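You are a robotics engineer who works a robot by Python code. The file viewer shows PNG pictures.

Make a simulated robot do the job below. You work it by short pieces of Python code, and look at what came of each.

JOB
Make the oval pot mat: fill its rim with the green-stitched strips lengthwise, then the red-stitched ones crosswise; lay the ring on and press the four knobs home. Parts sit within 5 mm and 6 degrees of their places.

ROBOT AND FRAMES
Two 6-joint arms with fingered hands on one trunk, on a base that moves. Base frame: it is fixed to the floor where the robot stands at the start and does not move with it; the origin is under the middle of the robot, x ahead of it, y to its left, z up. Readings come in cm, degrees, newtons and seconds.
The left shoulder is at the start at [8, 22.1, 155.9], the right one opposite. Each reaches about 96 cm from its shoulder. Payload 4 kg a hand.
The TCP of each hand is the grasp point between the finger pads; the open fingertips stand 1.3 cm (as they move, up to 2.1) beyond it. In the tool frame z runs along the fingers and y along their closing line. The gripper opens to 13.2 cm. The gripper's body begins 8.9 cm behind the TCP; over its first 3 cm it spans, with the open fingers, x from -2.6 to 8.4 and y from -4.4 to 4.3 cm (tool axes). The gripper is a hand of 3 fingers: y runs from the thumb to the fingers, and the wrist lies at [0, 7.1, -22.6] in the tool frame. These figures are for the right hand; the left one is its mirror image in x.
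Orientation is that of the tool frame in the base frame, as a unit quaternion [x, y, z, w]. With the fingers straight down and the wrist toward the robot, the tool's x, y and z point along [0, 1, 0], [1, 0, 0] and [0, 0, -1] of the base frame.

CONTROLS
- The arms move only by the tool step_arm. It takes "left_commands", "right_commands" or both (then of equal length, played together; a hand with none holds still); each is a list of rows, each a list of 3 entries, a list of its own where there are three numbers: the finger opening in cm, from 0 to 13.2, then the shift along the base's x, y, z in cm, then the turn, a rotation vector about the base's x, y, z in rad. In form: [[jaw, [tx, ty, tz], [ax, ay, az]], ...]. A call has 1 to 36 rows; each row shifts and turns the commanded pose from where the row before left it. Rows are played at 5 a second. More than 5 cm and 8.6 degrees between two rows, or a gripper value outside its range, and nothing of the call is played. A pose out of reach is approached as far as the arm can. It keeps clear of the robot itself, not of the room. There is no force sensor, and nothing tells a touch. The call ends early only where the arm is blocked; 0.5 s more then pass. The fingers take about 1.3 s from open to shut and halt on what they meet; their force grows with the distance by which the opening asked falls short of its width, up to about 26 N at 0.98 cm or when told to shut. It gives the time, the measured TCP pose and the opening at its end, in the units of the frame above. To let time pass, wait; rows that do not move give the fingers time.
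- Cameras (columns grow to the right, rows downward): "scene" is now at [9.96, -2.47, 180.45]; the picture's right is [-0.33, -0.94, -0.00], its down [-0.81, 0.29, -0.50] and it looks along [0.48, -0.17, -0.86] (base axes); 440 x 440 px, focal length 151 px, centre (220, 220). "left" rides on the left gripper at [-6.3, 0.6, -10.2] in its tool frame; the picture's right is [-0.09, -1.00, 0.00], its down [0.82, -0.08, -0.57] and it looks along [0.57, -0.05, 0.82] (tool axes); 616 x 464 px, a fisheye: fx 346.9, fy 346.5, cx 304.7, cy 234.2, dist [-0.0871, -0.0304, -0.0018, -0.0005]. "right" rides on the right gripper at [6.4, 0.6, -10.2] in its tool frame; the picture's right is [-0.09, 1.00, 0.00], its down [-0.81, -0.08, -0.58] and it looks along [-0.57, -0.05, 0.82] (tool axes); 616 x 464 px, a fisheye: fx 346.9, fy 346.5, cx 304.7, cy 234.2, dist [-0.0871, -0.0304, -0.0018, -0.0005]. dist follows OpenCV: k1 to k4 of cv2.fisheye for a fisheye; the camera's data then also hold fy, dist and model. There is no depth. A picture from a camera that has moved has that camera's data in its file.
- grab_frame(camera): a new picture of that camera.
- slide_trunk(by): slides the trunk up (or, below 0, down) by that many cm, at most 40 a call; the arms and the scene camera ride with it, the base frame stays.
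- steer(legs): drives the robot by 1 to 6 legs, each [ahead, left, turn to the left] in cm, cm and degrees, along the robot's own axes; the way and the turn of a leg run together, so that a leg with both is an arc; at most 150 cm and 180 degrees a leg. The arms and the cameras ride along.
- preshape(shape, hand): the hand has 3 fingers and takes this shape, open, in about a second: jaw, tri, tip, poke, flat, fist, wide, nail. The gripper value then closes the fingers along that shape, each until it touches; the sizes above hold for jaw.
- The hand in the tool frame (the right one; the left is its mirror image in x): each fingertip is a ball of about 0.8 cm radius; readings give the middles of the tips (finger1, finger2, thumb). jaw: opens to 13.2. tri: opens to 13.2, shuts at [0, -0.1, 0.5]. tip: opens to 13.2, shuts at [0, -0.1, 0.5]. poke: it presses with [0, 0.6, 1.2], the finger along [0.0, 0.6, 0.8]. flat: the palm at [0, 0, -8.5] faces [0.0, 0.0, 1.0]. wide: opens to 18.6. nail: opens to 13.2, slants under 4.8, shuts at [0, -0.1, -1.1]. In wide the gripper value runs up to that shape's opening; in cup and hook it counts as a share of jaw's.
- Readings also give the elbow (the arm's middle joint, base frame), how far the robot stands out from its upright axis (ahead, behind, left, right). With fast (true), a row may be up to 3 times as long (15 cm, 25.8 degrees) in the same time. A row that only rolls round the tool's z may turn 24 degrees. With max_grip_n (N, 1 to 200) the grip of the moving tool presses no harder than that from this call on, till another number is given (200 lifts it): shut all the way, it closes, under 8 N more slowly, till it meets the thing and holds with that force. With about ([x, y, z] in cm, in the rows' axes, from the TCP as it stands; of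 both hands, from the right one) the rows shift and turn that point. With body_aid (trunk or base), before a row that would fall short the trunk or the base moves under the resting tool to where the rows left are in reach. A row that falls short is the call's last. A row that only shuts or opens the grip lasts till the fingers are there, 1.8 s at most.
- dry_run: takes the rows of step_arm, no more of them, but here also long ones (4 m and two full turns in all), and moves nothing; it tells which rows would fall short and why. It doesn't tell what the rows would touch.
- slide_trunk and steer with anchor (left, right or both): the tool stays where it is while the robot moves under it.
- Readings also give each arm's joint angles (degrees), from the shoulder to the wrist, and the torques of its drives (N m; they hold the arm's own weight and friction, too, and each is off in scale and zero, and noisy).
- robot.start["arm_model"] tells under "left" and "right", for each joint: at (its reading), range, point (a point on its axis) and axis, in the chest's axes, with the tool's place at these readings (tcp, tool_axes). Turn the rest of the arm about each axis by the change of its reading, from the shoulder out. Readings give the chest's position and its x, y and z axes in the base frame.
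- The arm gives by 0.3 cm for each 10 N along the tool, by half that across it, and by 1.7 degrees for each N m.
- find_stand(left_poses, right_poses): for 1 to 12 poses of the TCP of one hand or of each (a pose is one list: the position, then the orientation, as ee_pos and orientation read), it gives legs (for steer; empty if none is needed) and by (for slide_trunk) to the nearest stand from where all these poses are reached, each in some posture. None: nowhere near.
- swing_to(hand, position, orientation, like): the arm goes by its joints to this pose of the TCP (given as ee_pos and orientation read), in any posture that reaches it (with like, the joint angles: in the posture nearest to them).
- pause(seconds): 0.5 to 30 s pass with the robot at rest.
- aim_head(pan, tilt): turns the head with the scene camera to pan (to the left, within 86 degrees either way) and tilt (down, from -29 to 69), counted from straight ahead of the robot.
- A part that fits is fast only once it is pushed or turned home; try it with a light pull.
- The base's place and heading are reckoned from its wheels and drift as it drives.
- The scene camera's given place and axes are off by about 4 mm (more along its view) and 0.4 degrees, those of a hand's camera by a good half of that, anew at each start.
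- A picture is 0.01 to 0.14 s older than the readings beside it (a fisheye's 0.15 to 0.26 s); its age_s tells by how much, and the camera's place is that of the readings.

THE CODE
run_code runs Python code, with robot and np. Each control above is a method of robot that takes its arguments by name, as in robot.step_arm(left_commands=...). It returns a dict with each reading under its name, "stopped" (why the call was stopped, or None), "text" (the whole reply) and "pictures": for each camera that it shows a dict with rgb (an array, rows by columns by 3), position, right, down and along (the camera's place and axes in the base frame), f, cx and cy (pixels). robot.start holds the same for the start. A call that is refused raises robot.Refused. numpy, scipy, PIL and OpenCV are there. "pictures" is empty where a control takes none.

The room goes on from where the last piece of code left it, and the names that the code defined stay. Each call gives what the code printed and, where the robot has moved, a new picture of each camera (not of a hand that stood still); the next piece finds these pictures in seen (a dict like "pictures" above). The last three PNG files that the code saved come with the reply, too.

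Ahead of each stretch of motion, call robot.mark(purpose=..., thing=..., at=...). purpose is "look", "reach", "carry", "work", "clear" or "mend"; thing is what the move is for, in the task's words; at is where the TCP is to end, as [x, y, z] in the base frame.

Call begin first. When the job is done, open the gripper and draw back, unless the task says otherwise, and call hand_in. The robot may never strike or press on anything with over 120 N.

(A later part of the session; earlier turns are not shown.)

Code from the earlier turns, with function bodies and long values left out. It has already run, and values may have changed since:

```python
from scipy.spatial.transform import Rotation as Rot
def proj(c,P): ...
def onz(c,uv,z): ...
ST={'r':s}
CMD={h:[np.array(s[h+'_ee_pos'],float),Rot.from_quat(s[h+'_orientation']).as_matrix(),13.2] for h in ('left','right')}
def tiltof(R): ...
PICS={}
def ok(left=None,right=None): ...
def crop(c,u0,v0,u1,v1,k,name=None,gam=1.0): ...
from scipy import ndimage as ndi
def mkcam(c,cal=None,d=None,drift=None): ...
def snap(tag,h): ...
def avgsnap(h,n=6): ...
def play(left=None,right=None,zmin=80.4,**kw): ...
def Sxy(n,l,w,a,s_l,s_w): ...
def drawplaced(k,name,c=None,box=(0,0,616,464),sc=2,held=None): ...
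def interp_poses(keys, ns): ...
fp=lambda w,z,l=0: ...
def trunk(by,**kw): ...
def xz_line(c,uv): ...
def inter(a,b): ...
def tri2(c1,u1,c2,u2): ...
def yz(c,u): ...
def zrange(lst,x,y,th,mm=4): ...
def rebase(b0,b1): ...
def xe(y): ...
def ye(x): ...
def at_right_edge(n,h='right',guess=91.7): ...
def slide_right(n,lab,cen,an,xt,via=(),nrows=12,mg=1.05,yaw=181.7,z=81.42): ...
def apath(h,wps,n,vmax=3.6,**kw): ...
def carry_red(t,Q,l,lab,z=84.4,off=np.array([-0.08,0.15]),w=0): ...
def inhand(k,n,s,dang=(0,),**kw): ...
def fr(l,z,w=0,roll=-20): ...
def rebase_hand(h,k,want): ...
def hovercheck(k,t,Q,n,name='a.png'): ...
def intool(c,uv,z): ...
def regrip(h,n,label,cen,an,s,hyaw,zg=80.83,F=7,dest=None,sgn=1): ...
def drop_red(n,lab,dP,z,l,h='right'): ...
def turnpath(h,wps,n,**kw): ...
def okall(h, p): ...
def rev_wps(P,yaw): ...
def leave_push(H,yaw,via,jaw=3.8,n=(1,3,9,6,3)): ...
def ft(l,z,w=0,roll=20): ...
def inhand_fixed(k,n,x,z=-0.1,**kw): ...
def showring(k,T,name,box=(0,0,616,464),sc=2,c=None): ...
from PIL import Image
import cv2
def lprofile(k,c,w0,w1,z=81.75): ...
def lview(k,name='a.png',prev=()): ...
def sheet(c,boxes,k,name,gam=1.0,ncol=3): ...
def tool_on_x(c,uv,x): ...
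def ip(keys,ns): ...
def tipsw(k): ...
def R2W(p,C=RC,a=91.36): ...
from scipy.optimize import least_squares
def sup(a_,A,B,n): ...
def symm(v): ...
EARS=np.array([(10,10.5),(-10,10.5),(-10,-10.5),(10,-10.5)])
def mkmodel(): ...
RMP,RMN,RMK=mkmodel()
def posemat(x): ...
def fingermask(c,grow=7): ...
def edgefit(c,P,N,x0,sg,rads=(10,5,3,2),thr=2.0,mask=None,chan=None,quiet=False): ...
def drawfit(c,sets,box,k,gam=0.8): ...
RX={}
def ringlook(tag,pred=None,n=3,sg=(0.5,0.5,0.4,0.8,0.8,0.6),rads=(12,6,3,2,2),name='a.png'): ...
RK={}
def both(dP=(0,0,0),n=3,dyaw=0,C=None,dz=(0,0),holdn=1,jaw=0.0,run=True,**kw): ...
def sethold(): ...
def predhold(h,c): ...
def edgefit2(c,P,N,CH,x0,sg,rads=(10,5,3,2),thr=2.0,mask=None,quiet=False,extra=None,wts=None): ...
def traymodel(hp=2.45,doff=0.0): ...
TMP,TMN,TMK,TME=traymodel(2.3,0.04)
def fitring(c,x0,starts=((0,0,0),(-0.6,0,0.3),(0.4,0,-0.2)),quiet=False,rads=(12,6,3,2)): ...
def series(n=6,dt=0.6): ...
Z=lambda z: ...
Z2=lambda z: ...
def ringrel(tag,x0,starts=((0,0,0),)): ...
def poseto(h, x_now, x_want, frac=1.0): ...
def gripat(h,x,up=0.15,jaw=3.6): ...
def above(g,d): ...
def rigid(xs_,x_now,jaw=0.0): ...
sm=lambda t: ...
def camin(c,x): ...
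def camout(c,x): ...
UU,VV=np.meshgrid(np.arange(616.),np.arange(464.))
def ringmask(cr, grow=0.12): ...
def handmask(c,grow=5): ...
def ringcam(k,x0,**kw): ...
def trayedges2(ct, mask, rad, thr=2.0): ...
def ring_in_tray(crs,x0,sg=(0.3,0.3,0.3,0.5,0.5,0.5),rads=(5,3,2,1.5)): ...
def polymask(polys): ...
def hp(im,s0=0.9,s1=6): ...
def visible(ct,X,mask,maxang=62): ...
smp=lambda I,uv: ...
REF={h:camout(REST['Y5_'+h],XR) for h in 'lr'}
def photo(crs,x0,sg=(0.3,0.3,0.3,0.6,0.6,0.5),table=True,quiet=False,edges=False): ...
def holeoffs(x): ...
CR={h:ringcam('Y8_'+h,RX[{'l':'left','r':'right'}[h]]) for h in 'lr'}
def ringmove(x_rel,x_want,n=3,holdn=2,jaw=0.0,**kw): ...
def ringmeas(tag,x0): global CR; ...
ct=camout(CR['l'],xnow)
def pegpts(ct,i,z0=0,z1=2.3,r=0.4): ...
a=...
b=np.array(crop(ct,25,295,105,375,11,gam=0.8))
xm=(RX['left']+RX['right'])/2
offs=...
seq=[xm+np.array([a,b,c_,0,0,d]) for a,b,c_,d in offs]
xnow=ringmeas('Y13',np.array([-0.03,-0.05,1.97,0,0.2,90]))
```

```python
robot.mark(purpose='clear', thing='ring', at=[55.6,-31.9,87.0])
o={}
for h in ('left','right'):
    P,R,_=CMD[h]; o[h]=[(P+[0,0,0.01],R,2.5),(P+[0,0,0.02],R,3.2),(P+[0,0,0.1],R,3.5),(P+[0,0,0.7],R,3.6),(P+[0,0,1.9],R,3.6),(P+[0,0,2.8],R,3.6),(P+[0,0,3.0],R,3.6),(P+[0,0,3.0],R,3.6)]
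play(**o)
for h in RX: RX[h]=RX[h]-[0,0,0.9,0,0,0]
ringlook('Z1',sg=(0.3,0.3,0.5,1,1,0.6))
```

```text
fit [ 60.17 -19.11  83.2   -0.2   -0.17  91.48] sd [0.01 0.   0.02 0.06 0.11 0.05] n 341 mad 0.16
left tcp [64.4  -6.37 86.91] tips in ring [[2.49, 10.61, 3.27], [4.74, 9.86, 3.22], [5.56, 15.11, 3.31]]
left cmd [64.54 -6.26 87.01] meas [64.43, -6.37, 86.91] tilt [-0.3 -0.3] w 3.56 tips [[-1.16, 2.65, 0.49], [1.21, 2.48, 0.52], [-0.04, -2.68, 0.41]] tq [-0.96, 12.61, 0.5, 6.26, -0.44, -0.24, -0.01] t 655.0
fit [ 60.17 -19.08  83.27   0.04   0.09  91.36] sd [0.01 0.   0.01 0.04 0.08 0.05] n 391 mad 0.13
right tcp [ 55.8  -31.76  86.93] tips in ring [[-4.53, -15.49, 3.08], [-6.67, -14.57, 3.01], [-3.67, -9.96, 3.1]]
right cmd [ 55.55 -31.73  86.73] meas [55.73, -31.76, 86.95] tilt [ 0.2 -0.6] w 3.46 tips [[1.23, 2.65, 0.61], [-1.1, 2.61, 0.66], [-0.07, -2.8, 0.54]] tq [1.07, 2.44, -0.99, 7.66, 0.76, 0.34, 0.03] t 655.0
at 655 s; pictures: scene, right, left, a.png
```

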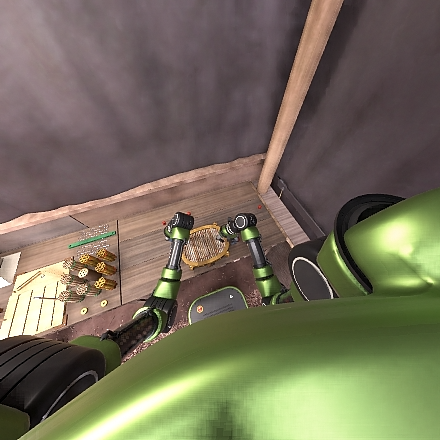

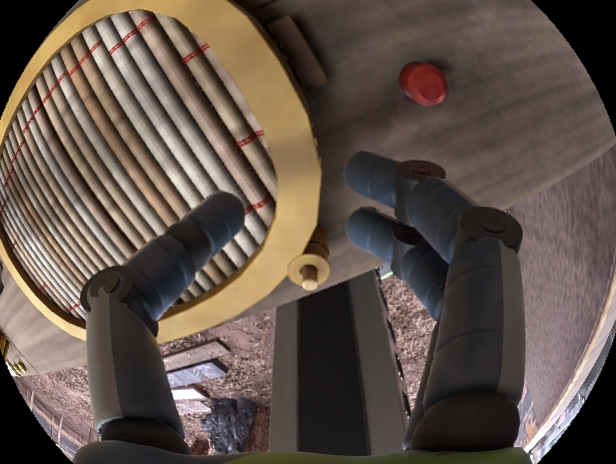

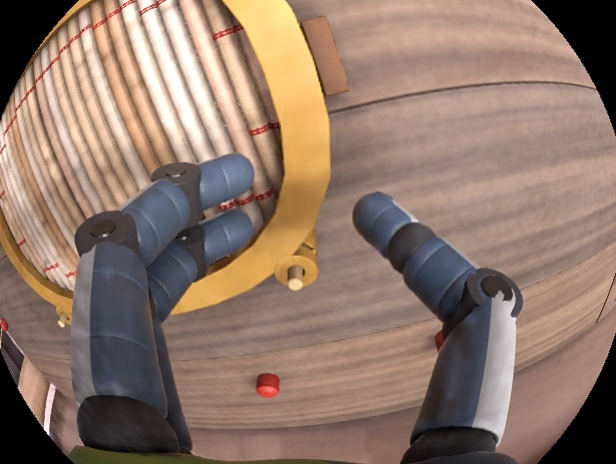

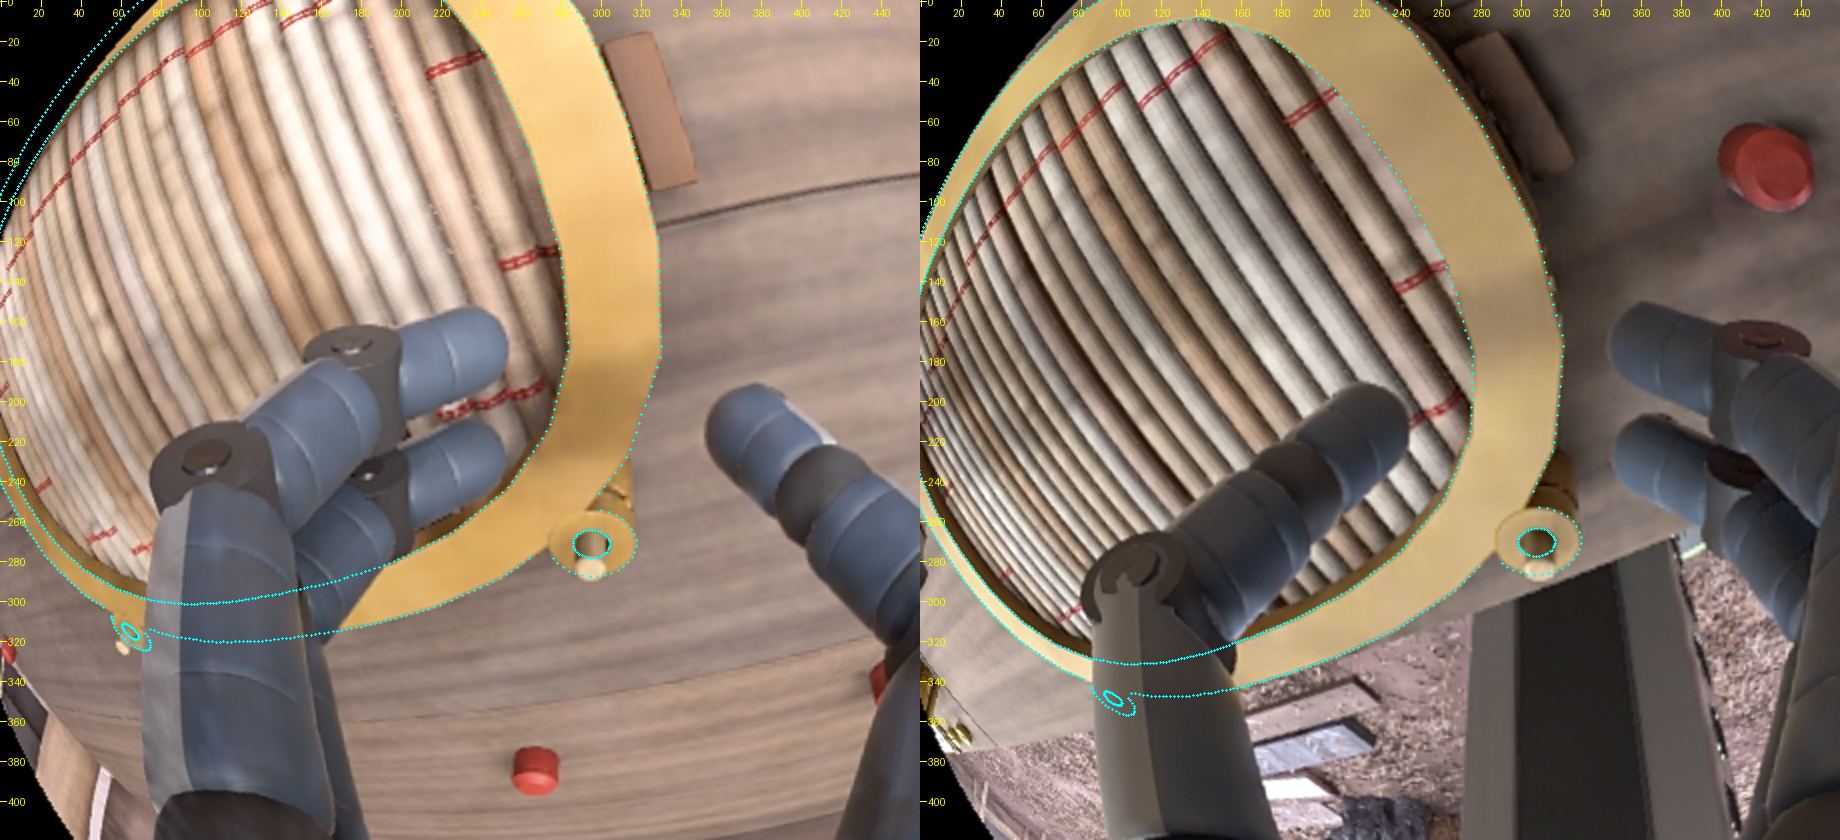

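```python
CR={h[0]:ringcam(RK[h],RX[h]) for h in RX}
xs_=photo(CR,[0,0,1.2,0,0,90]); print(holeoffs(xs_))
ims=[np.array(crop(PICS[k],*b,8,gam=0.8)) for k,b in (('V5_l',(262,158,352,253)),('Z1_l',(248,365,293,412)),('W4_l',(10,140,100,235)),('Z1_r',(380,35,470,130)))]
ims[1]=np.array(crop(PICS['Z1_l'],245,362,290,409,16,gam=0.8)); ims[1]=np.pad(ims[1],((0,8),(0,0),(0,0)))
Image.fromarray(np.vstack([np.hstack(ims[:2]),np.hstack(ims[2:])])).save('a.png')
```

```text
photo ['l', 'r'] [ 0.117 -0.049  1.146  0.694 -0.176 89.63 ] sd [0.001 0.    0.001 0.002 0.002 0.005] [17613, 16852] cost 0.295
[[ 0.19 -0.1  -1.82]
 [ 0.19  0.02 -1.88]
 [ 0.05  0.03 -2.13]
 [ 0.05 -0.1  -2.07]]
at 655 s; pictures: a.png
```

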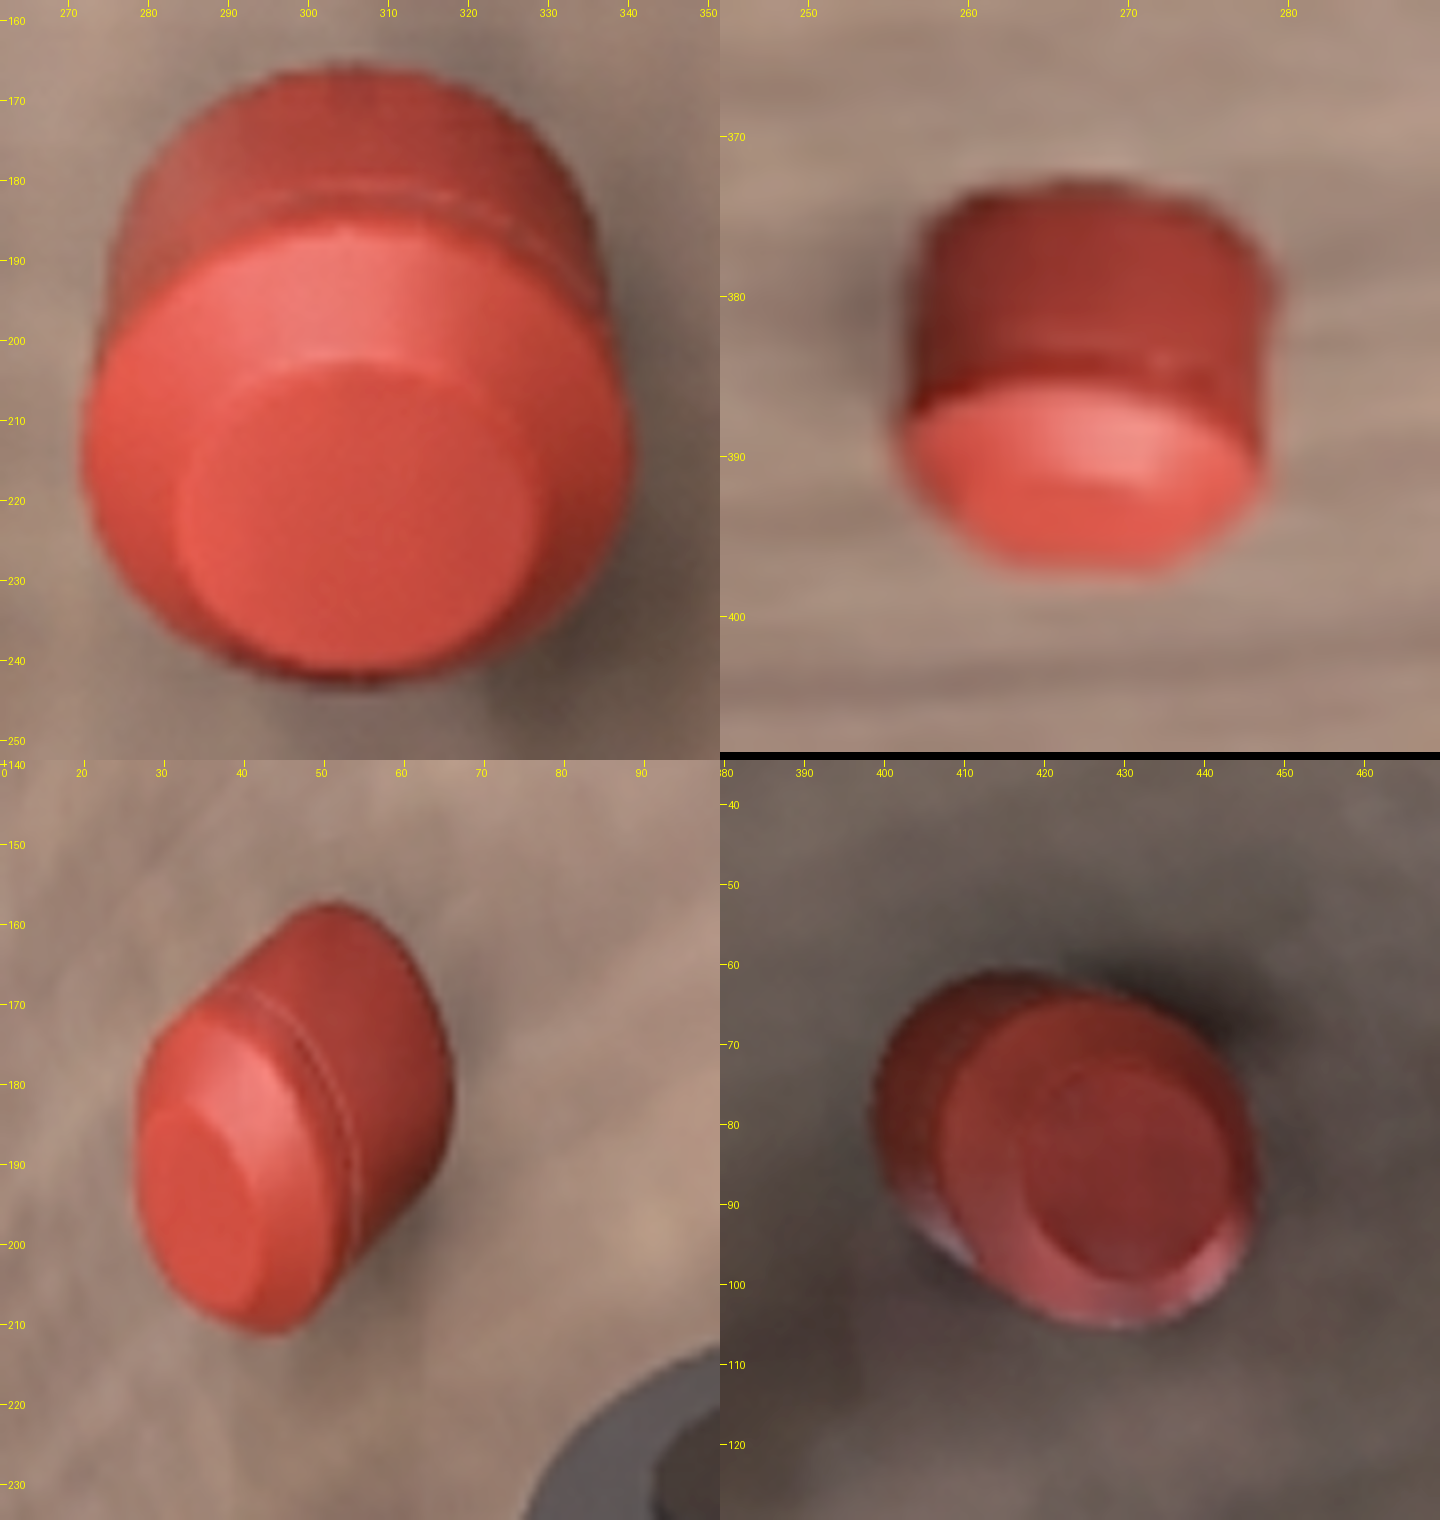

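```python
xs_=photo(CR,[0,0,1.2,0,0,90],table=False); print(holeoffs(xs_))
for h in 'lr': photo({h:CR[h]},[0,0,1.2,0,0,90],table=False)
# knob profile from V5_l, with the camera tied to the ring lying on the table
c=mkcam(PICS['V5_l']); x,_=edgefit(c,RMP,RMN,[85.21,-17.2,80.75,0,0,91.1],(0.5,0.5,0.4,1,1,0.8),rads=(4,2,2),quiet=True); cr=camin(c,x)
obs={'base':[(306,165.0),(290,168.3),(280,177),(322,169),(333,179.5)],'sh':[(306,185.0),(271.3,214),(340.8,214),(306,243.6),(280,196),(331,196),(281,234),(332,233)],'top':[(306,202.3),(283.4,222),(329.4,222),(306,240.8)],'line':[(306,180.0),(290,183.2),(323,184)]}
def fk_(p):
    r=[]
    for nm,z,rad in (('base',0,p[2]),('sh',p[3],p[2]),('top',p[4],p[5]),('line',p[6],p[2])):
        W=onz(cr,np.array(obs[nm],float),z-0.82); r+=list(np.hypot(W[:,0]-p[0],W[:,1]-p[1])-rad)
    return np.array(r)
s=least_squares(fk_,[0,1.5,1.1,1.2,1.65,0.7,1.0]); print(s.x.round(3),np.abs(s.fun).max().round(3))
```

```text
photo ['l', 'r'] [ 0.123 -0.052  1.141  0.739 -0.416 89.534] sd [0.001 0.    0.001 0.002 0.003 0.006] [10179, 14149] cost 0.361
[[ 0.21 -0.12 -1.77]
 [ 0.21  0.04 -1.92]
 [ 0.04  0.04 -2.19]
 [ 0.04 -0.12 -2.04]]
photo ['l'] [ 0.045 -0.007  1.202 -0.59   0.282 89.605] sd [0.002 0.001 0.002 0.005 0.006 0.011] [10128] cost 0.146
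photo ['r'] [ 0.082 -0.119  1.208  0.654 -0.206 89.823] sd [0.001 0.001 0.001 0.002 0.003 0.007] [14143] cost 0.363
[-0.059  1.486  1.066  1.577  1.94   0.695  1.197] 0.027
at 655 s; pictures: none, as the robot has not moved
```

```python
from scipy.spatial import ConvexHull
KR,KH1,KH2,KR2=1.075,1.58,1.94,0.695
t_=np.radians(np.arange(0,360,7.5)); u_=np.c_[np.cos(t_),np.sin(t_),0*t_]
KP=np.vstack([u_*KR+[0,0,z] for z in (0,0.26,0.53,0.79,1.05,1.32,KH1)]+[u_*KR2+[0,0,KH2]])
def kworld(x,P=None): return (KP if P is None else P)@Rot.from_rotvec(np.radians([x[3],x[4],0])).as_matrix().T+x[:3]
def kouter(c,x):
    uv=proj(c,kworld(x)); hv=ConvexHull(uv).vertices; P=[];N=[]
    for a,b in zip(hv,np.roll(hv,-1)):
        d=uv[b]-uv[a]; L=np.linalg.norm(d); m=max(1,int(round(L/3)))
        for s in (np.arange(m)+0.5)/m: P.append(KP[a]*(1-s)+KP[b]*s); N.append([d[1]/L,-d[0]/L])
    return np.array(P),np.array(N)
def knobfit(c,x0,sg=(0.5,0.5,0.02,0.3,0.3),rads=(10,5,2.5,2),mask=None,quiet=False,occl=True):
    im=c['rgb'].astype(np.float32); Y=im[...,0]-1.3*im[...,1]; x=np.array(x0,float); x0=x.copy(); sg=np.array(sg,float)
    if mask is None:
        a=cv2.GaussianBlur(c['rgb'],(0,0),0.8).astype(int); mask=ndi.binary_dilation(ndi.binary_opening(a[...,2]>a[...,0]+3,iterations=2),iterations=4) if occl else np.zeros((464,616),bool)
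    for rad in rads:
        P,n=kouter(c,x); uv=proj(c,kworld(x,P)); s=np.arange(-rad-2,rad+2.01,0.2); pts=uv[:,None]+s[None,:,None]*n[:,None]
        y=ndi.map_coordinates(Y,[pts[...,1],pts[...,0]],order=1,mode='nearest')
        g=-np.gradient(ndi.gaussian_filter1d(y,3.5,axis=1),0.2,axis=1); g[:,np.abs(s)>rad]=0
        j=np.clip(np.argmax(g,1),1,len(s)-2); ii=np.arange(len(j)); gm=g[ii,j]
        den=g[ii,j-1]-2*gm+g[ii,j+1]; off=np.clip(np.where(den<-1e-6,0.5*(g[ii,j-1]-g[ii,j+1])/np.minimum(den,-1e-6),0),-2,2)
        tg=uv+(s[j]+0.2*off)[:,None]*n; ti=np.clip(tg.round().astype(int),0,[615,463])
        okk=(gm>4)&(np.abs(s[j])<rad-0.25)&~mask[ti[:,1],ti[:,0]]&(y[ii,np.clip(j-10,0,None)]>12)
        def f(x): return np.r_[((proj(c,kworld(x,P[okk]))-tg[okk])*n[okk]).sum(1)/0.5,(x-x0)/sg]
        sol=least_squares(f,x,loss='soft_l1',x_scale=sg); x=sol.x
    if not quiet: print('knob',x.round(2),'sd',np.sqrt(np.diag(np.linalg.inv(sol.jac.T@sol.jac))).round(2),'n',okk.sum(),'/',len(okk),'mad %.2f'%np.median(np.abs(f(x)[:-5])*0.5))
    return x,kworld(x,P[okk]),kworld(x,P[~okk])
def knobfind(c,near,ztab=80.0):
    im=c['rgb'].astype(np.float32); m=ndi.binary_opening(im[...,0]>1.9*im[...,1]+5,iterations=2); lab,n=ndi.label(m); best=None
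    for i in range(1,n+1):
        vv,uu=np.where(lab==i)
        if len(uu)<30: continue
        p=onz(c,np.array([uu.mean(),vv.mean()]),ztab+0.95); d=np.linalg.norm(p[:2]-near[:2])
        if best is None or d<best[0]: best=(d,p)
    return np.r_[best[1][:2],ztab,0,0]
for k,near in (('Z1_r',(56.8,-39.5)),('Z1_l',(85.1,-15.8)),('X3_l',(85.1,-15.8)),('X3_r',(56.8,-39.5)),('W3_l',(83.3,1.1)),('Y13_l',(85.1,-15.8))):
    c=mkcam(PICS[k]); x0=knobfind(c,np.array(near)); print(k,end=' '); knobfit(c,x0); print('   free z',end=' '); knobfit(c,x0,sg=(0.5,0.5,0.5,0.1,0.1))
def rect(ct,z=0.15,ppc=30):
    gx,gy=np.meshgrid(np.arange(13,-13,-1/ppc),np.arange(16,-16,-1/ppc),indexing='ij'); X=np.stack([gx,gy,np.full_like(gx,z)],-1).reshape(-1,3)
    uv=np.nan_to_num(proj(ct,X)); uv[(X-ct['position'])@ct['along']<0.3*np.linalg.norm(X-ct['position'],axis=1)]=-10
    return cv2.remap(ct['rgb'],uv[:,0].reshape(gx.shape).astype(np.float32),uv[:,1].reshape(gx.shape).astype(np.float32),cv2.INTER_CUBIC)
xs_=np.array([0,0,1.2,0,0,90.])
Image.fromarray(np.vstack([np.hstack([rect(REF[h]) for h in 'lr']),np.hstack([rect(camout(CR[h],xs_)) for h in 'lr'])])).save('a.png')
```

```text
Z1_r knob [ 56.71 -39.34  80.     0.03   0.19] sd [0.01 0.01 0.02 0.28 0.33] n 56 / 58 mad 0.16
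   free z knob [ 56.7  -39.35  79.97   0.01   0.02] sd [0.02 0.02 0.05 0.1  0.1 ] n 56 / 58 mad 0.15
Z1_l knob [ 85.25 -15.8   79.97   0.03   0.08] sd [0.08 0.04 0.05 0.3  0.31] n 60 / 60 mad 0.30
   free z knob [ 85.84 -16.06  79.61   0.     0.  ] sd [0.15 0.06 0.09 0.1  0.1 ] n 60 / 60 mad 0.13
X3_l knob [ 85.06 -15.71  79.9   -0.28   0.06] sd [0.01 0.02 0.03 0.46 0.24] n 56 / 60 mad 0.22
   free z knob [ 85.06 -15.74  79.85  -0.01   0.01] sd [0.   0.02 0.03 0.1  0.1 ] n 58 / 60 mad 0.31
X3_r knob [ 56.63 -39.26  80.    -0.     0.03] sd [0.01 0.01 0.02 0.28 0.28] n 57 / 57 mad 0.10
   free z knob [ 56.64 -39.26  80.02   0.     0.01] sd [0.02 0.02 0.08 0.1  0.1 ] n 57 / 57 mad 0.09
W3_l knob [83.35  1.29 79.98  8.41 -0.04] sd [0.01 0.04 0.03 1.4  0.3 ] n 33 / 50 mad 0.70
   free z knob [83.4   1.75 78.07  0.02  0.01] sd [0.01 0.04 0.12 0.1  0.1 ] n 33 / 57 mad 0.55
Y13_l knob [ 85.19 -15.74  79.95   0.05   0.1 ] sd [0.12 0.05 0.06 0.3  0.32] n 63 / 63 mad 0.23
   free z knob [ 85.65 -15.93  79.73   0.     0.  ] sd [0.14 0.06 0.07 0.1  0.1 ] n 63 / 63 mad 0.08
at 655 s; pictures: a.png
```

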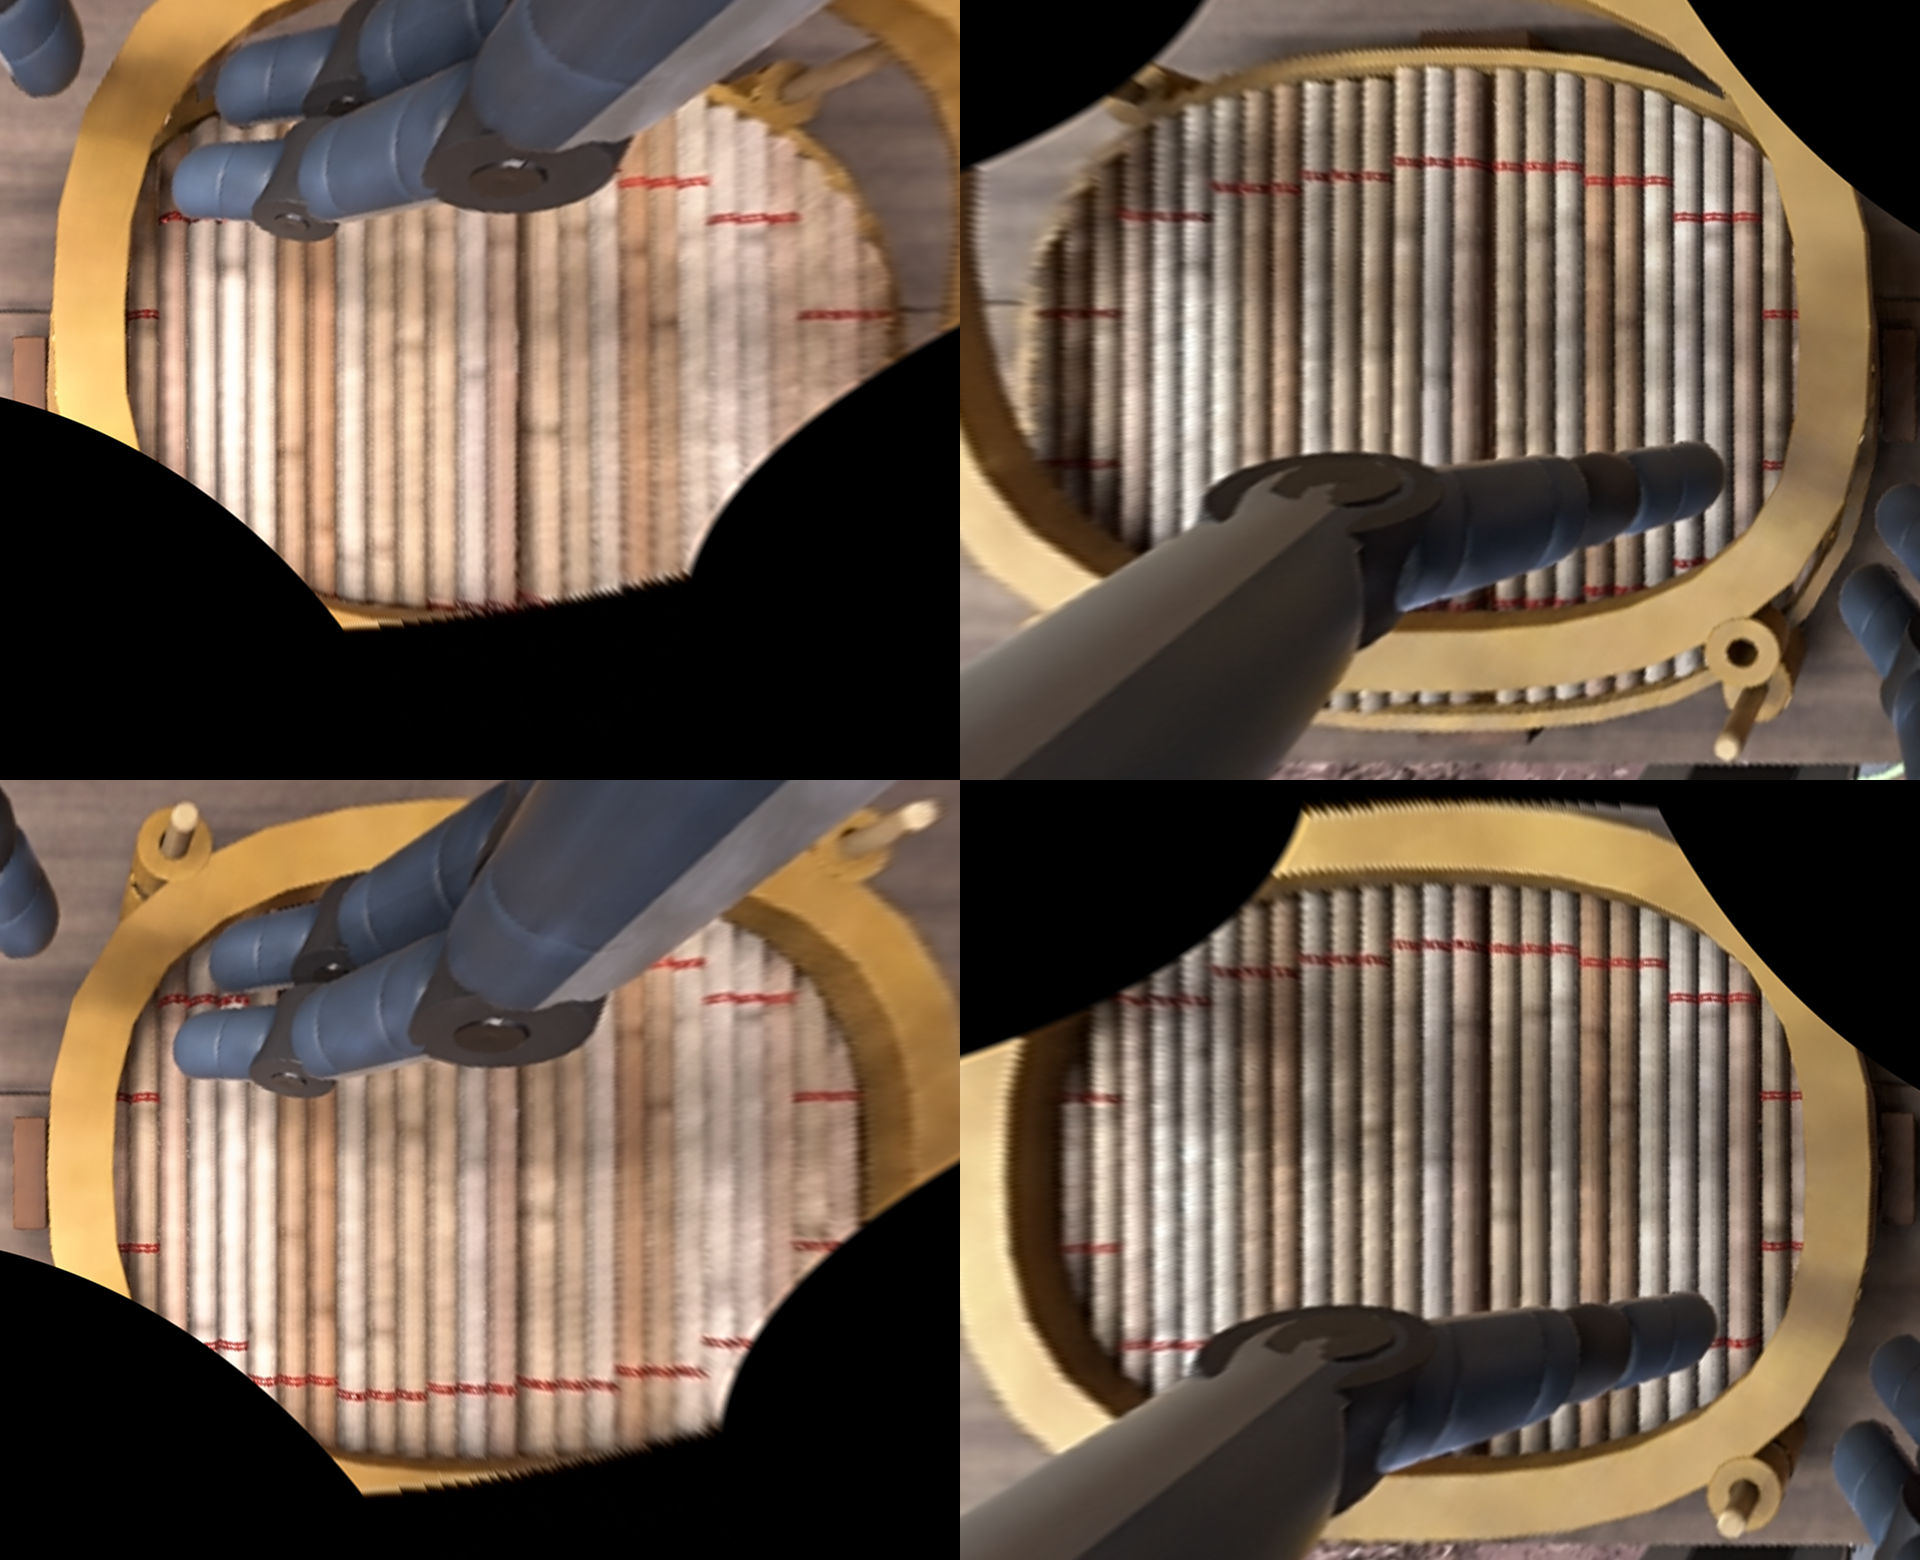

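```python
KY={'left':200.0,'right':236.0}
fdir=lambda y:np.array([np.cos(np.radians(y)),np.sin(np.radians(y)),0])
KA=np.array([56.68,-39.33,0]); KC=np.array([85.1,-15.75,0])
tr=KA-0.2*fdir(236)+[-0.12,0,84.0]; tl=KC-0.2*fdir(200)+[0.13,0.03,84.1]
pl=apath('left',[(np.array([72,-9.5,88.0]),232,3.6),(np.r_[tl[:2]-[0.8,0],86.5],202,3.6),(tl,199.5,3.6)],10,vmax=4.0); pl+=[pl[-1]]*2
pr=apath('right',[(np.array([56.2,-37.5,87.0]),240,3.6),(tr,236,3.6)],8,vmax=4.0)
if ok(left=pl,right=pr):
    robot.mark(purpose='reach', thing='knobs', at=[56.7,-39.3,81.6])
    play(left=pl,right=pr)
KX={}
def knoblook(tag,near,ztab={'left':79.9,'right':80.03},hands=('left','right'),sg=(0.5,0.5,0.12,0.2,0.2)):
    ims=[]
    for h in hands:
        k=snap(tag,h); PICS[k]['rgb']=avgsnap(h,3); c=mkcam(PICS[k]); RK[h]=k
        x,a,b=knobfit(c,knobfind(c,np.array(near[h]),ztab[h]),sg=sg); KX[h]=x
        t=tipsw(k)-x[:3]; print(h,'knob in tool',(c['R'].T@(x[:3]+[0,0,1.15]-c['tcp'])).round(2),'tips z',t[:,2].round(2),'cmd-tcp',(CMD[h][0]-c['tcp']).round(2),'tilt',np.round(tiltof(c['R']),2),'w',PICS[k]['width'],'tq',ST['r'][h+'_joint torques'])
        ims.append(drawfit(c,[(a,'cyan'),(b,'yellow')],(200,90,410,300),4))
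    Image.fromarray(np.hstack(ims)).save('a.png')
knoblook('Z2',{'left':KC,'right':KA})
```

```text
knob [ 85.15 -15.79  79.69  -0.08  -0.01] sd [0.01 0.02 0.04 0.22 0.18] n 60 / 60 mad 0.15
left knob in tool [-0.04  0.06  3.15] tips z [3.85 3.79 3.86] cmd-tcp [0.16 0.17 0.11] tilt [-0.74  0.36] w 3.56 tq [-0.79, 22.31, 0.92, 6.85, -0.45, 0.19, 0.07]
knob [ 56.63 -39.2   79.96   0.09  -0.03] sd [0.01 0.01 0.04 0.22 0.19] n 60 / 60 mad 0.12
right knob in tool [-0.15  0.25  3.08] tips z [3.61 3.56 3.7 ] cmd-tcp [-0.22 -0.08 -0.19] tilt [0.13 0.15] w 3.46 tq [1.06, 3.24, -1.12, 7.31, 0.78, 0.35, 0.06]
at 657 s; pictures: scene, right, left, a.png
```

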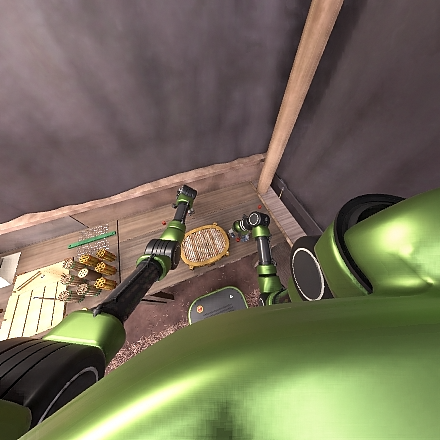

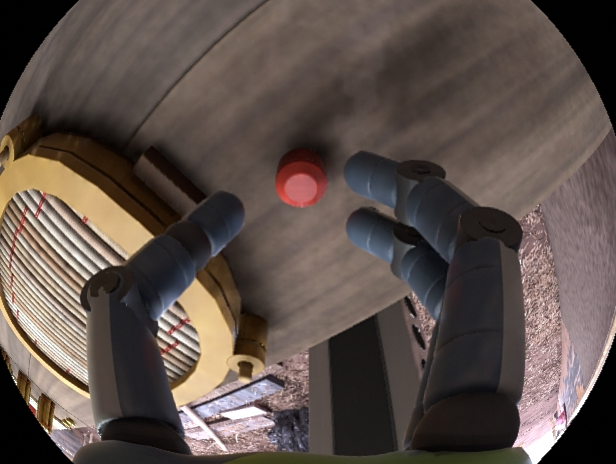

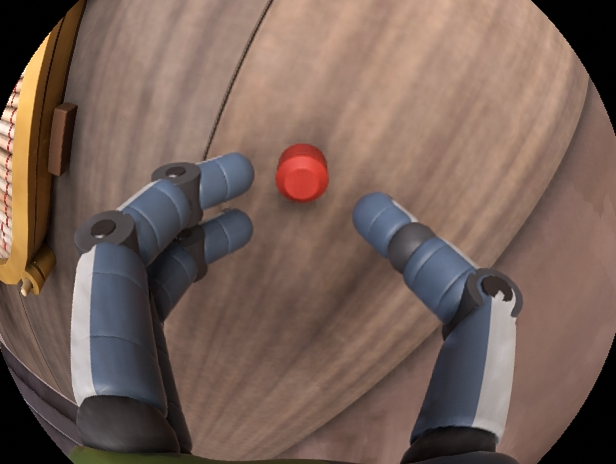

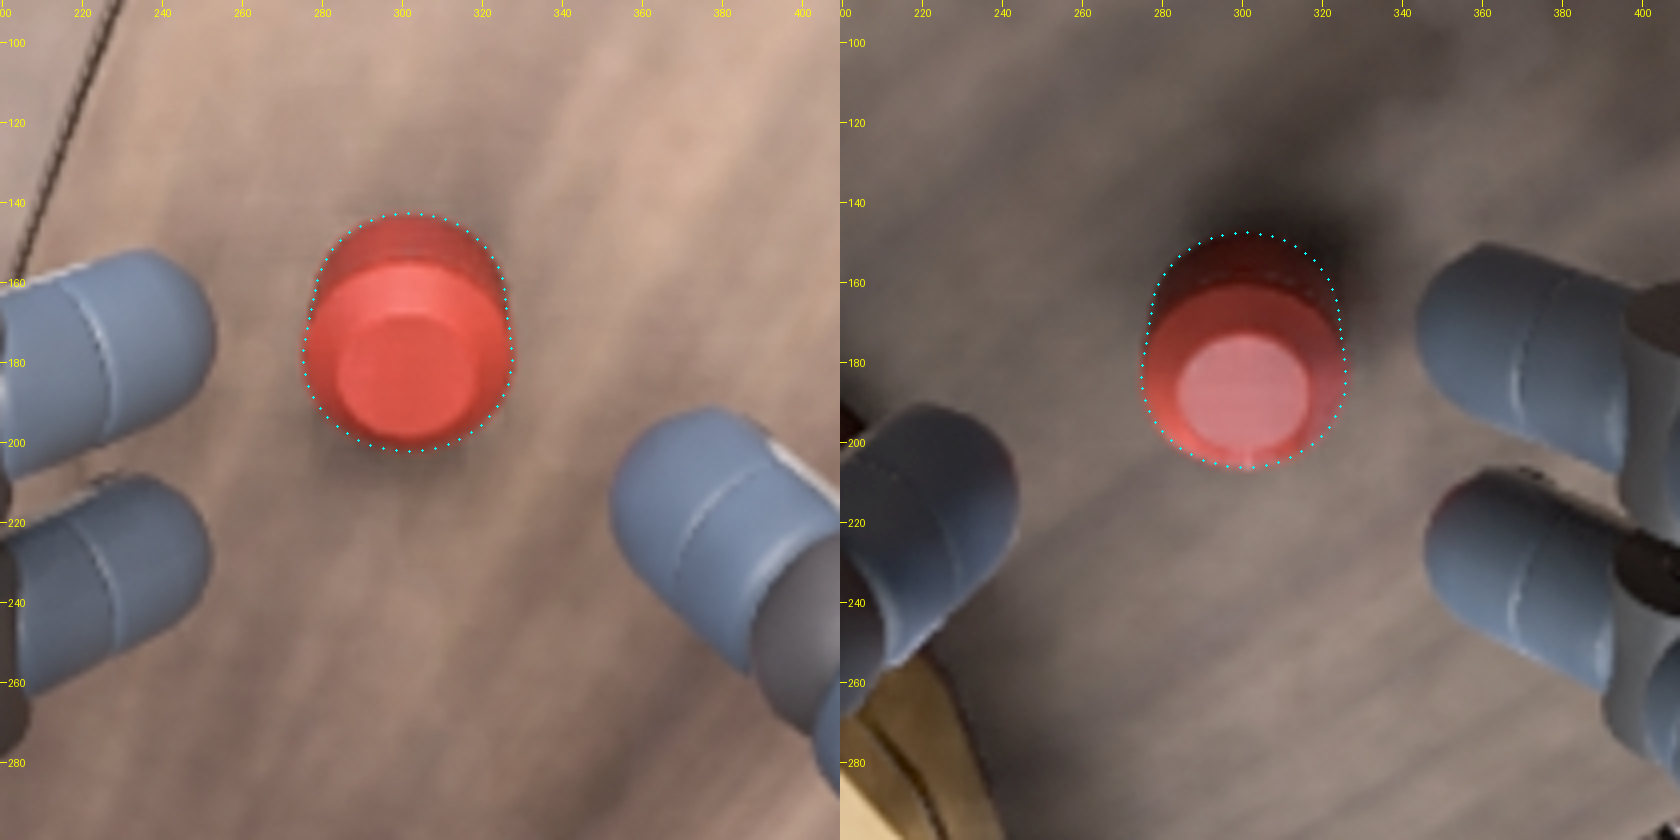

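```python
def knobdown(hands=('left','right'),ztip=1.2):
    o={}
    for h in hands:
        k=RK[h]; c=mkcam(PICS[k]); x=KX[h]; kt=c['R'].T@(x[:3]+[0,0,1.15]-c['tcp']); zt=c['tcp'][2]-0.48-x[2]
        d=c['R']@np.array([kt[0],kt[1]-0.17,0]); d[2]=-(zt-ztip); P,R,j=CMD[h]
        o[h]=ip([(P,R,j),(P+[d[0],d[1],d[2]*0.6],R,3.3),(P+d,R,3.2),(P+d,R,3.2)],[2,2,1])+[(P+d,R,0.0)]*2
    return o
play(**knobdown(),max_grip_n=10)
knoblook('Z3',{'left':KC,'right':KA},sg=(0.5,0.5,0.15,0.5,0.5))
```

```text
knob [ 85.37 -15.91  79.8    0.06  -1.44] sd [0.02 0.02 0.05 0.5  0.92] n 29 / 60 mad 0.42
left knob in tool [0.09 0.12 0.47] tips z [1.14 1.25 1.35] cmd-tcp [0.04 0.2  0.06] tilt [-0.56  0.19] w 1.54 tq [-1.22, 20.96, 0.55, 4.13, -0.15, -0.14, -0.07]
knob [ 56.64 -39.45  80.06   1.02  -0.62] sd [0.02 0.03 0.05 1.24 0.88] n 30 / 60 mad 0.29
right knob in tool [0.1  0.26 0.48] tips z [1.17 1.06 1.31] cmd-tcp [-0.2   0.03 -0.25] tilt [0.18 0.17] w 1.46 tq [1.19, 2.72, -1.02, 7.59, 0.78, 0.34, 0.03]
at 661 s; pictures: scene, right, left, a.png
```

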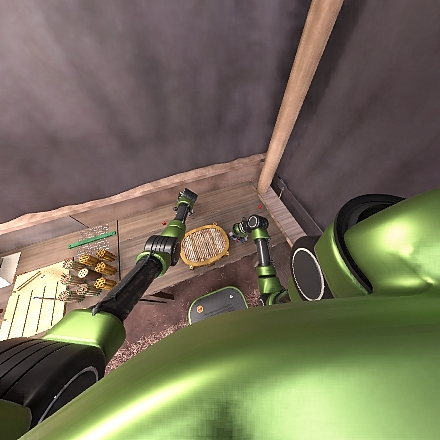

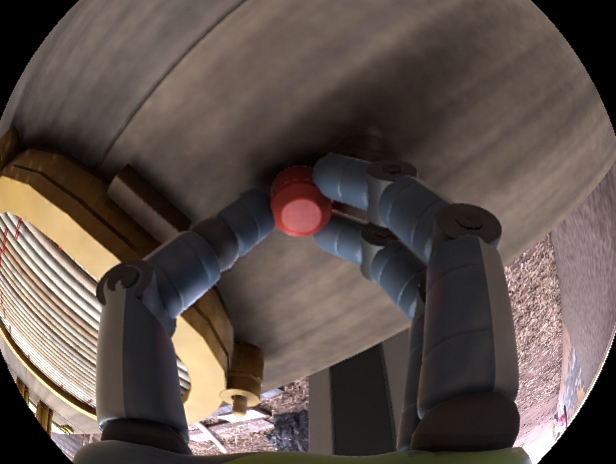

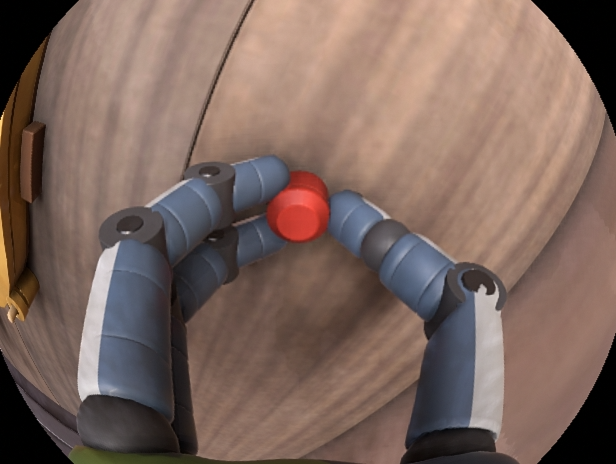

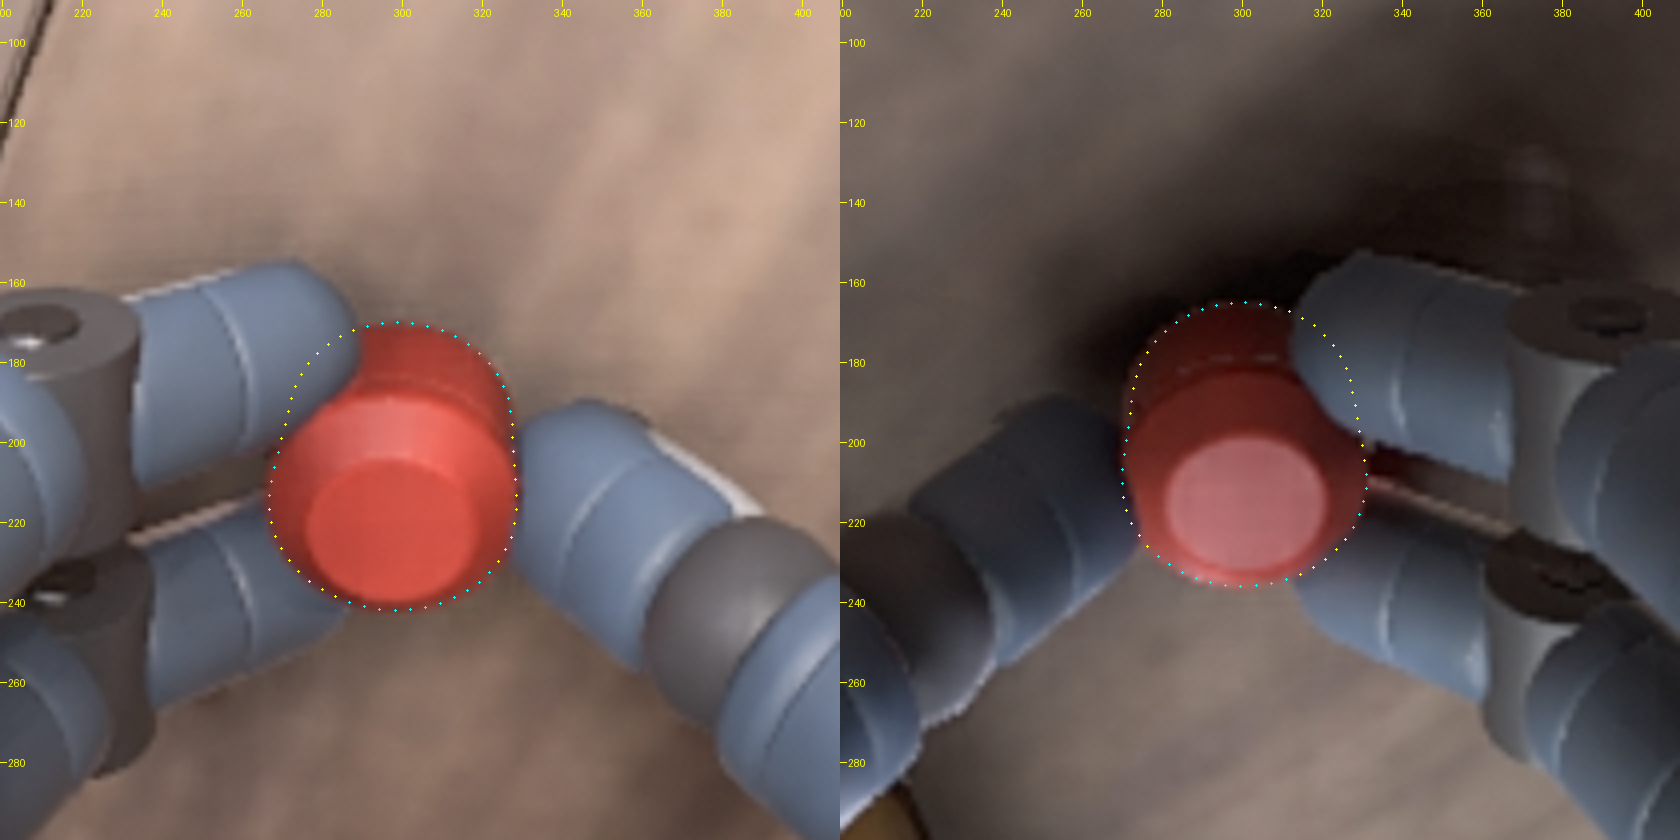

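```python
def knobfit2(c,x0,sg=(0.3,0.3,0.3,3,3),rads=(5,3,2,1.5),quiet=False,held=True):
    im=c['rgb'].astype(np.float32); Y=im[...,0]-1.3*im[...,1]; x=np.array(x0,float); x0=x.copy(); sg=np.array(sg,float)
    a=cv2.GaussianBlur(c['rgb'],(0,0),0.8).astype(int); blue=ndi.binary_opening(a[...,2]>a[...,0]+2,iterations=2)
    side=(UU<300) if c['cam']=='left' else (UU>302)
    mask=ndi.binary_dilation(blue&side&(VV<206),iterations=4) if held else np.zeros((464,616),bool)
    for rad in rads:
        P,n=kouter(c,x); kind=np.zeros(len(P))
        d=c['position']-x[:3]; d[2]=0; d/=np.linalg.norm(d)
        for r_,z_,m in ((KR2,KH2,u_@d>-0.55),(KR,KH1,u_@d>0.45)):
            p=u_[m]*r_+[0,0,z_]; tv=proj(c,kworld(x,p+0.01*np.cross([0,0,1],u_[m])))-proj(c,kworld(x,p)); nn=np.c_[tv[:,1],-tv[:,0]]; nn/=np.linalg.norm(nn,axis=1)[:,None]
            P=np.vstack([P,p]); n=np.vstack([n,nn]); kind=np.r_[kind,np.ones(len(p))]
        uv=proj(c,kworld(x,P)); s=np.arange(-rad-2,rad+2.01,0.2); pts=uv[:,None]+s[None,:,None]*n[:,None]
        sm_=lambda I: ndi.gaussian_filter1d(ndi.map_coordinates(I,[pts[...,1],pts[...,0]],order=1,mode='nearest'),3.5,axis=1)
        y=sm_(Y); g0=-np.gradient(y,0.2,axis=1); g1=np.abs(np.gradient(sm_(im.mean(2)),0.2,axis=1))
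        g=np.where(kind[:,None]==0,g0,g1); g[:,np.abs(s)>rad]=0
        j=np.clip(np.argmax(g,1),1,len(s)-2); ii=np.arange(len(j)); gm=g[ii,j]
        den=g[ii,j-1]-2*gm+g[ii,j+1]; off=np.clip(np.where(den<-1e-6,0.5*(g[ii,j-1]-g[ii,j+1])/np.minimum(den,-1e-6),0),-2,2)
        tg=uv+(s[j]+0.2*off)[:,None]*n; ti=np.clip(tg.round().astype(int),0,[615,463])
        okk=(gm>np.where(kind==0,4,2.5))&(np.abs(s[j])<rad-0.25)&~mask[ti[:,1],ti[:,0]]&((kind==1)|(y[ii,np.clip(j-10,0,None)]>10))
        def f(x): return np.r_[((proj(c,kworld(x,P[okk]))-tg[okk])*n[okk]).sum(1)/0.5,(x-x0)/sg]
        sol=least_squares(f,x,loss='soft_l1',x_scale=sg); x=sol.x
    if not quiet: print('knob',x.round(2),'sd',np.sqrt(np.diag(np.linalg.inv(sol.jac.T@sol.jac))).round(2),'n',okk.sum(),'/',len(okk),'mad %.2f'%np.median(np.abs(f(x)[:-5])*0.5))
    return x,kworld(x,P[okk]),kworld(x,P[~okk])
for h in ('left','right'):
    for tag in ('Z2','Z3'):
        c=mkcam(PICS[tag+'_'+h[0]]); x0=knobfit(c,knobfind(c,{'left':KC,'right':KA}[h],79.9),sg=(0.5,0.5,0.15,0.5,0.5),quiet=True)[0]; print(h,tag,end=' '); knobfit2(c,x0,held=tag=='Z3')
KH={}
def setk(h):
    c=mkcam(PICS[RK[h]]); KH[h]=(c['R'].T@(KX[h][:3]-c['tcp']),c['R'].T@Rot.from_rotvec(np.radians([KX[h][3],KX[h][4],0])).as_matrix()[:,2])
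def predk(h,c):
    a=c['R']@KH[h][1]; return np.r_[c['tcp']+c['R']@KH[h][0],np.degrees(-a[1]),np.degrees(a[0])]
def heldlook(tag,hands=('left','right'),name='a.png'):
    ims=[]
    for h in hands:
        k=snap(tag,h); PICS[k]['rgb']=avgsnap(h,4); c=mkcam(PICS[k]); RK[h]=k
        x,a,b=knobfit2(c,predk(h,c),rads=(7,4,2,1.5)); KX[h]=x; setk(h)
        print(h,'base in tool',KH[h][0].round(2),'axis',KH[h][1].round(3),'w',PICS[k]['width'],'cmd-tcp',(CMD[h][0]-c['tcp']).round(2),'tq',ST['r'][h+'_joint torques'])
        ims.append(drawfit(c,[(a,'cyan'),(b,'yellow')],(220,110,390,280),5))
    Image.fromarray(np.hstack(ims)).save(name)
for h in KX: setk(h)
robot.mark(purpose='carry', thing='knobs', at=[50.4,-29.8,85.0])
o={h:[(CMD[h][0]+[0,0,dz],CMD[h][1],0.0) for dz in (0.3,0.9,1.4,1.5,1.5)] for h in CMD}
play(**o); heldlook('Z4')
```

```text
left Z2 knob [ 85.15 -15.79  79.68   0.02  -0.01] sd [0.01 0.01 0.03 0.28 0.26] n 105 / 110 mad 0.15
left Z3 knob [ 85.34 -15.85  79.93  -0.58  -1.14] sd [0.01 0.02 0.03 0.27 0.37] n 90 / 110 mad 0.23
right Z2 knob [ 56.62 -39.18  79.9   -0.18  -0.64] sd [0.01 0.01 0.03 0.3  0.29] n 107 / 110 mad 0.20
right Z3 knob [ 56.64 -39.38  79.99   2.24  -1.74] sd [0.01 0.02 0.03 0.41 0.29] n 80 / 108 mad 0.26
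knob [ 85.24 -15.94  81.2   -0.46  -1.02] sd [0.01 0.02 0.03 0.27 0.37] n 88 / 110 mad 0.22
left base in tool [0.05 0.13 1.51] axis [-0.021  0.024 -0.999] w 1.54 cmd-tcp [0.15 0.28 0.27] tq [-2.28, 22.32, 0.64, 6.41, -0.23, 0.03, -0.03]
knob [ 56.53 -39.41  81.44   1.92  -1.73] sd [0.01 0.02 0.03 0.32 0.23] n 87 / 108 mad 0.19
right base in tool [0.06 0.2  1.71] axis [-0.005  0.041 -0.999] w 1.46 cmd-tcp [-0.08  0.07 -0.2 ] tq [1.5, 3.43, -1.02, 7.72, 0.8, 0.28, 0.07]
at 662 s; pictures: scene, right, left, a.png
```

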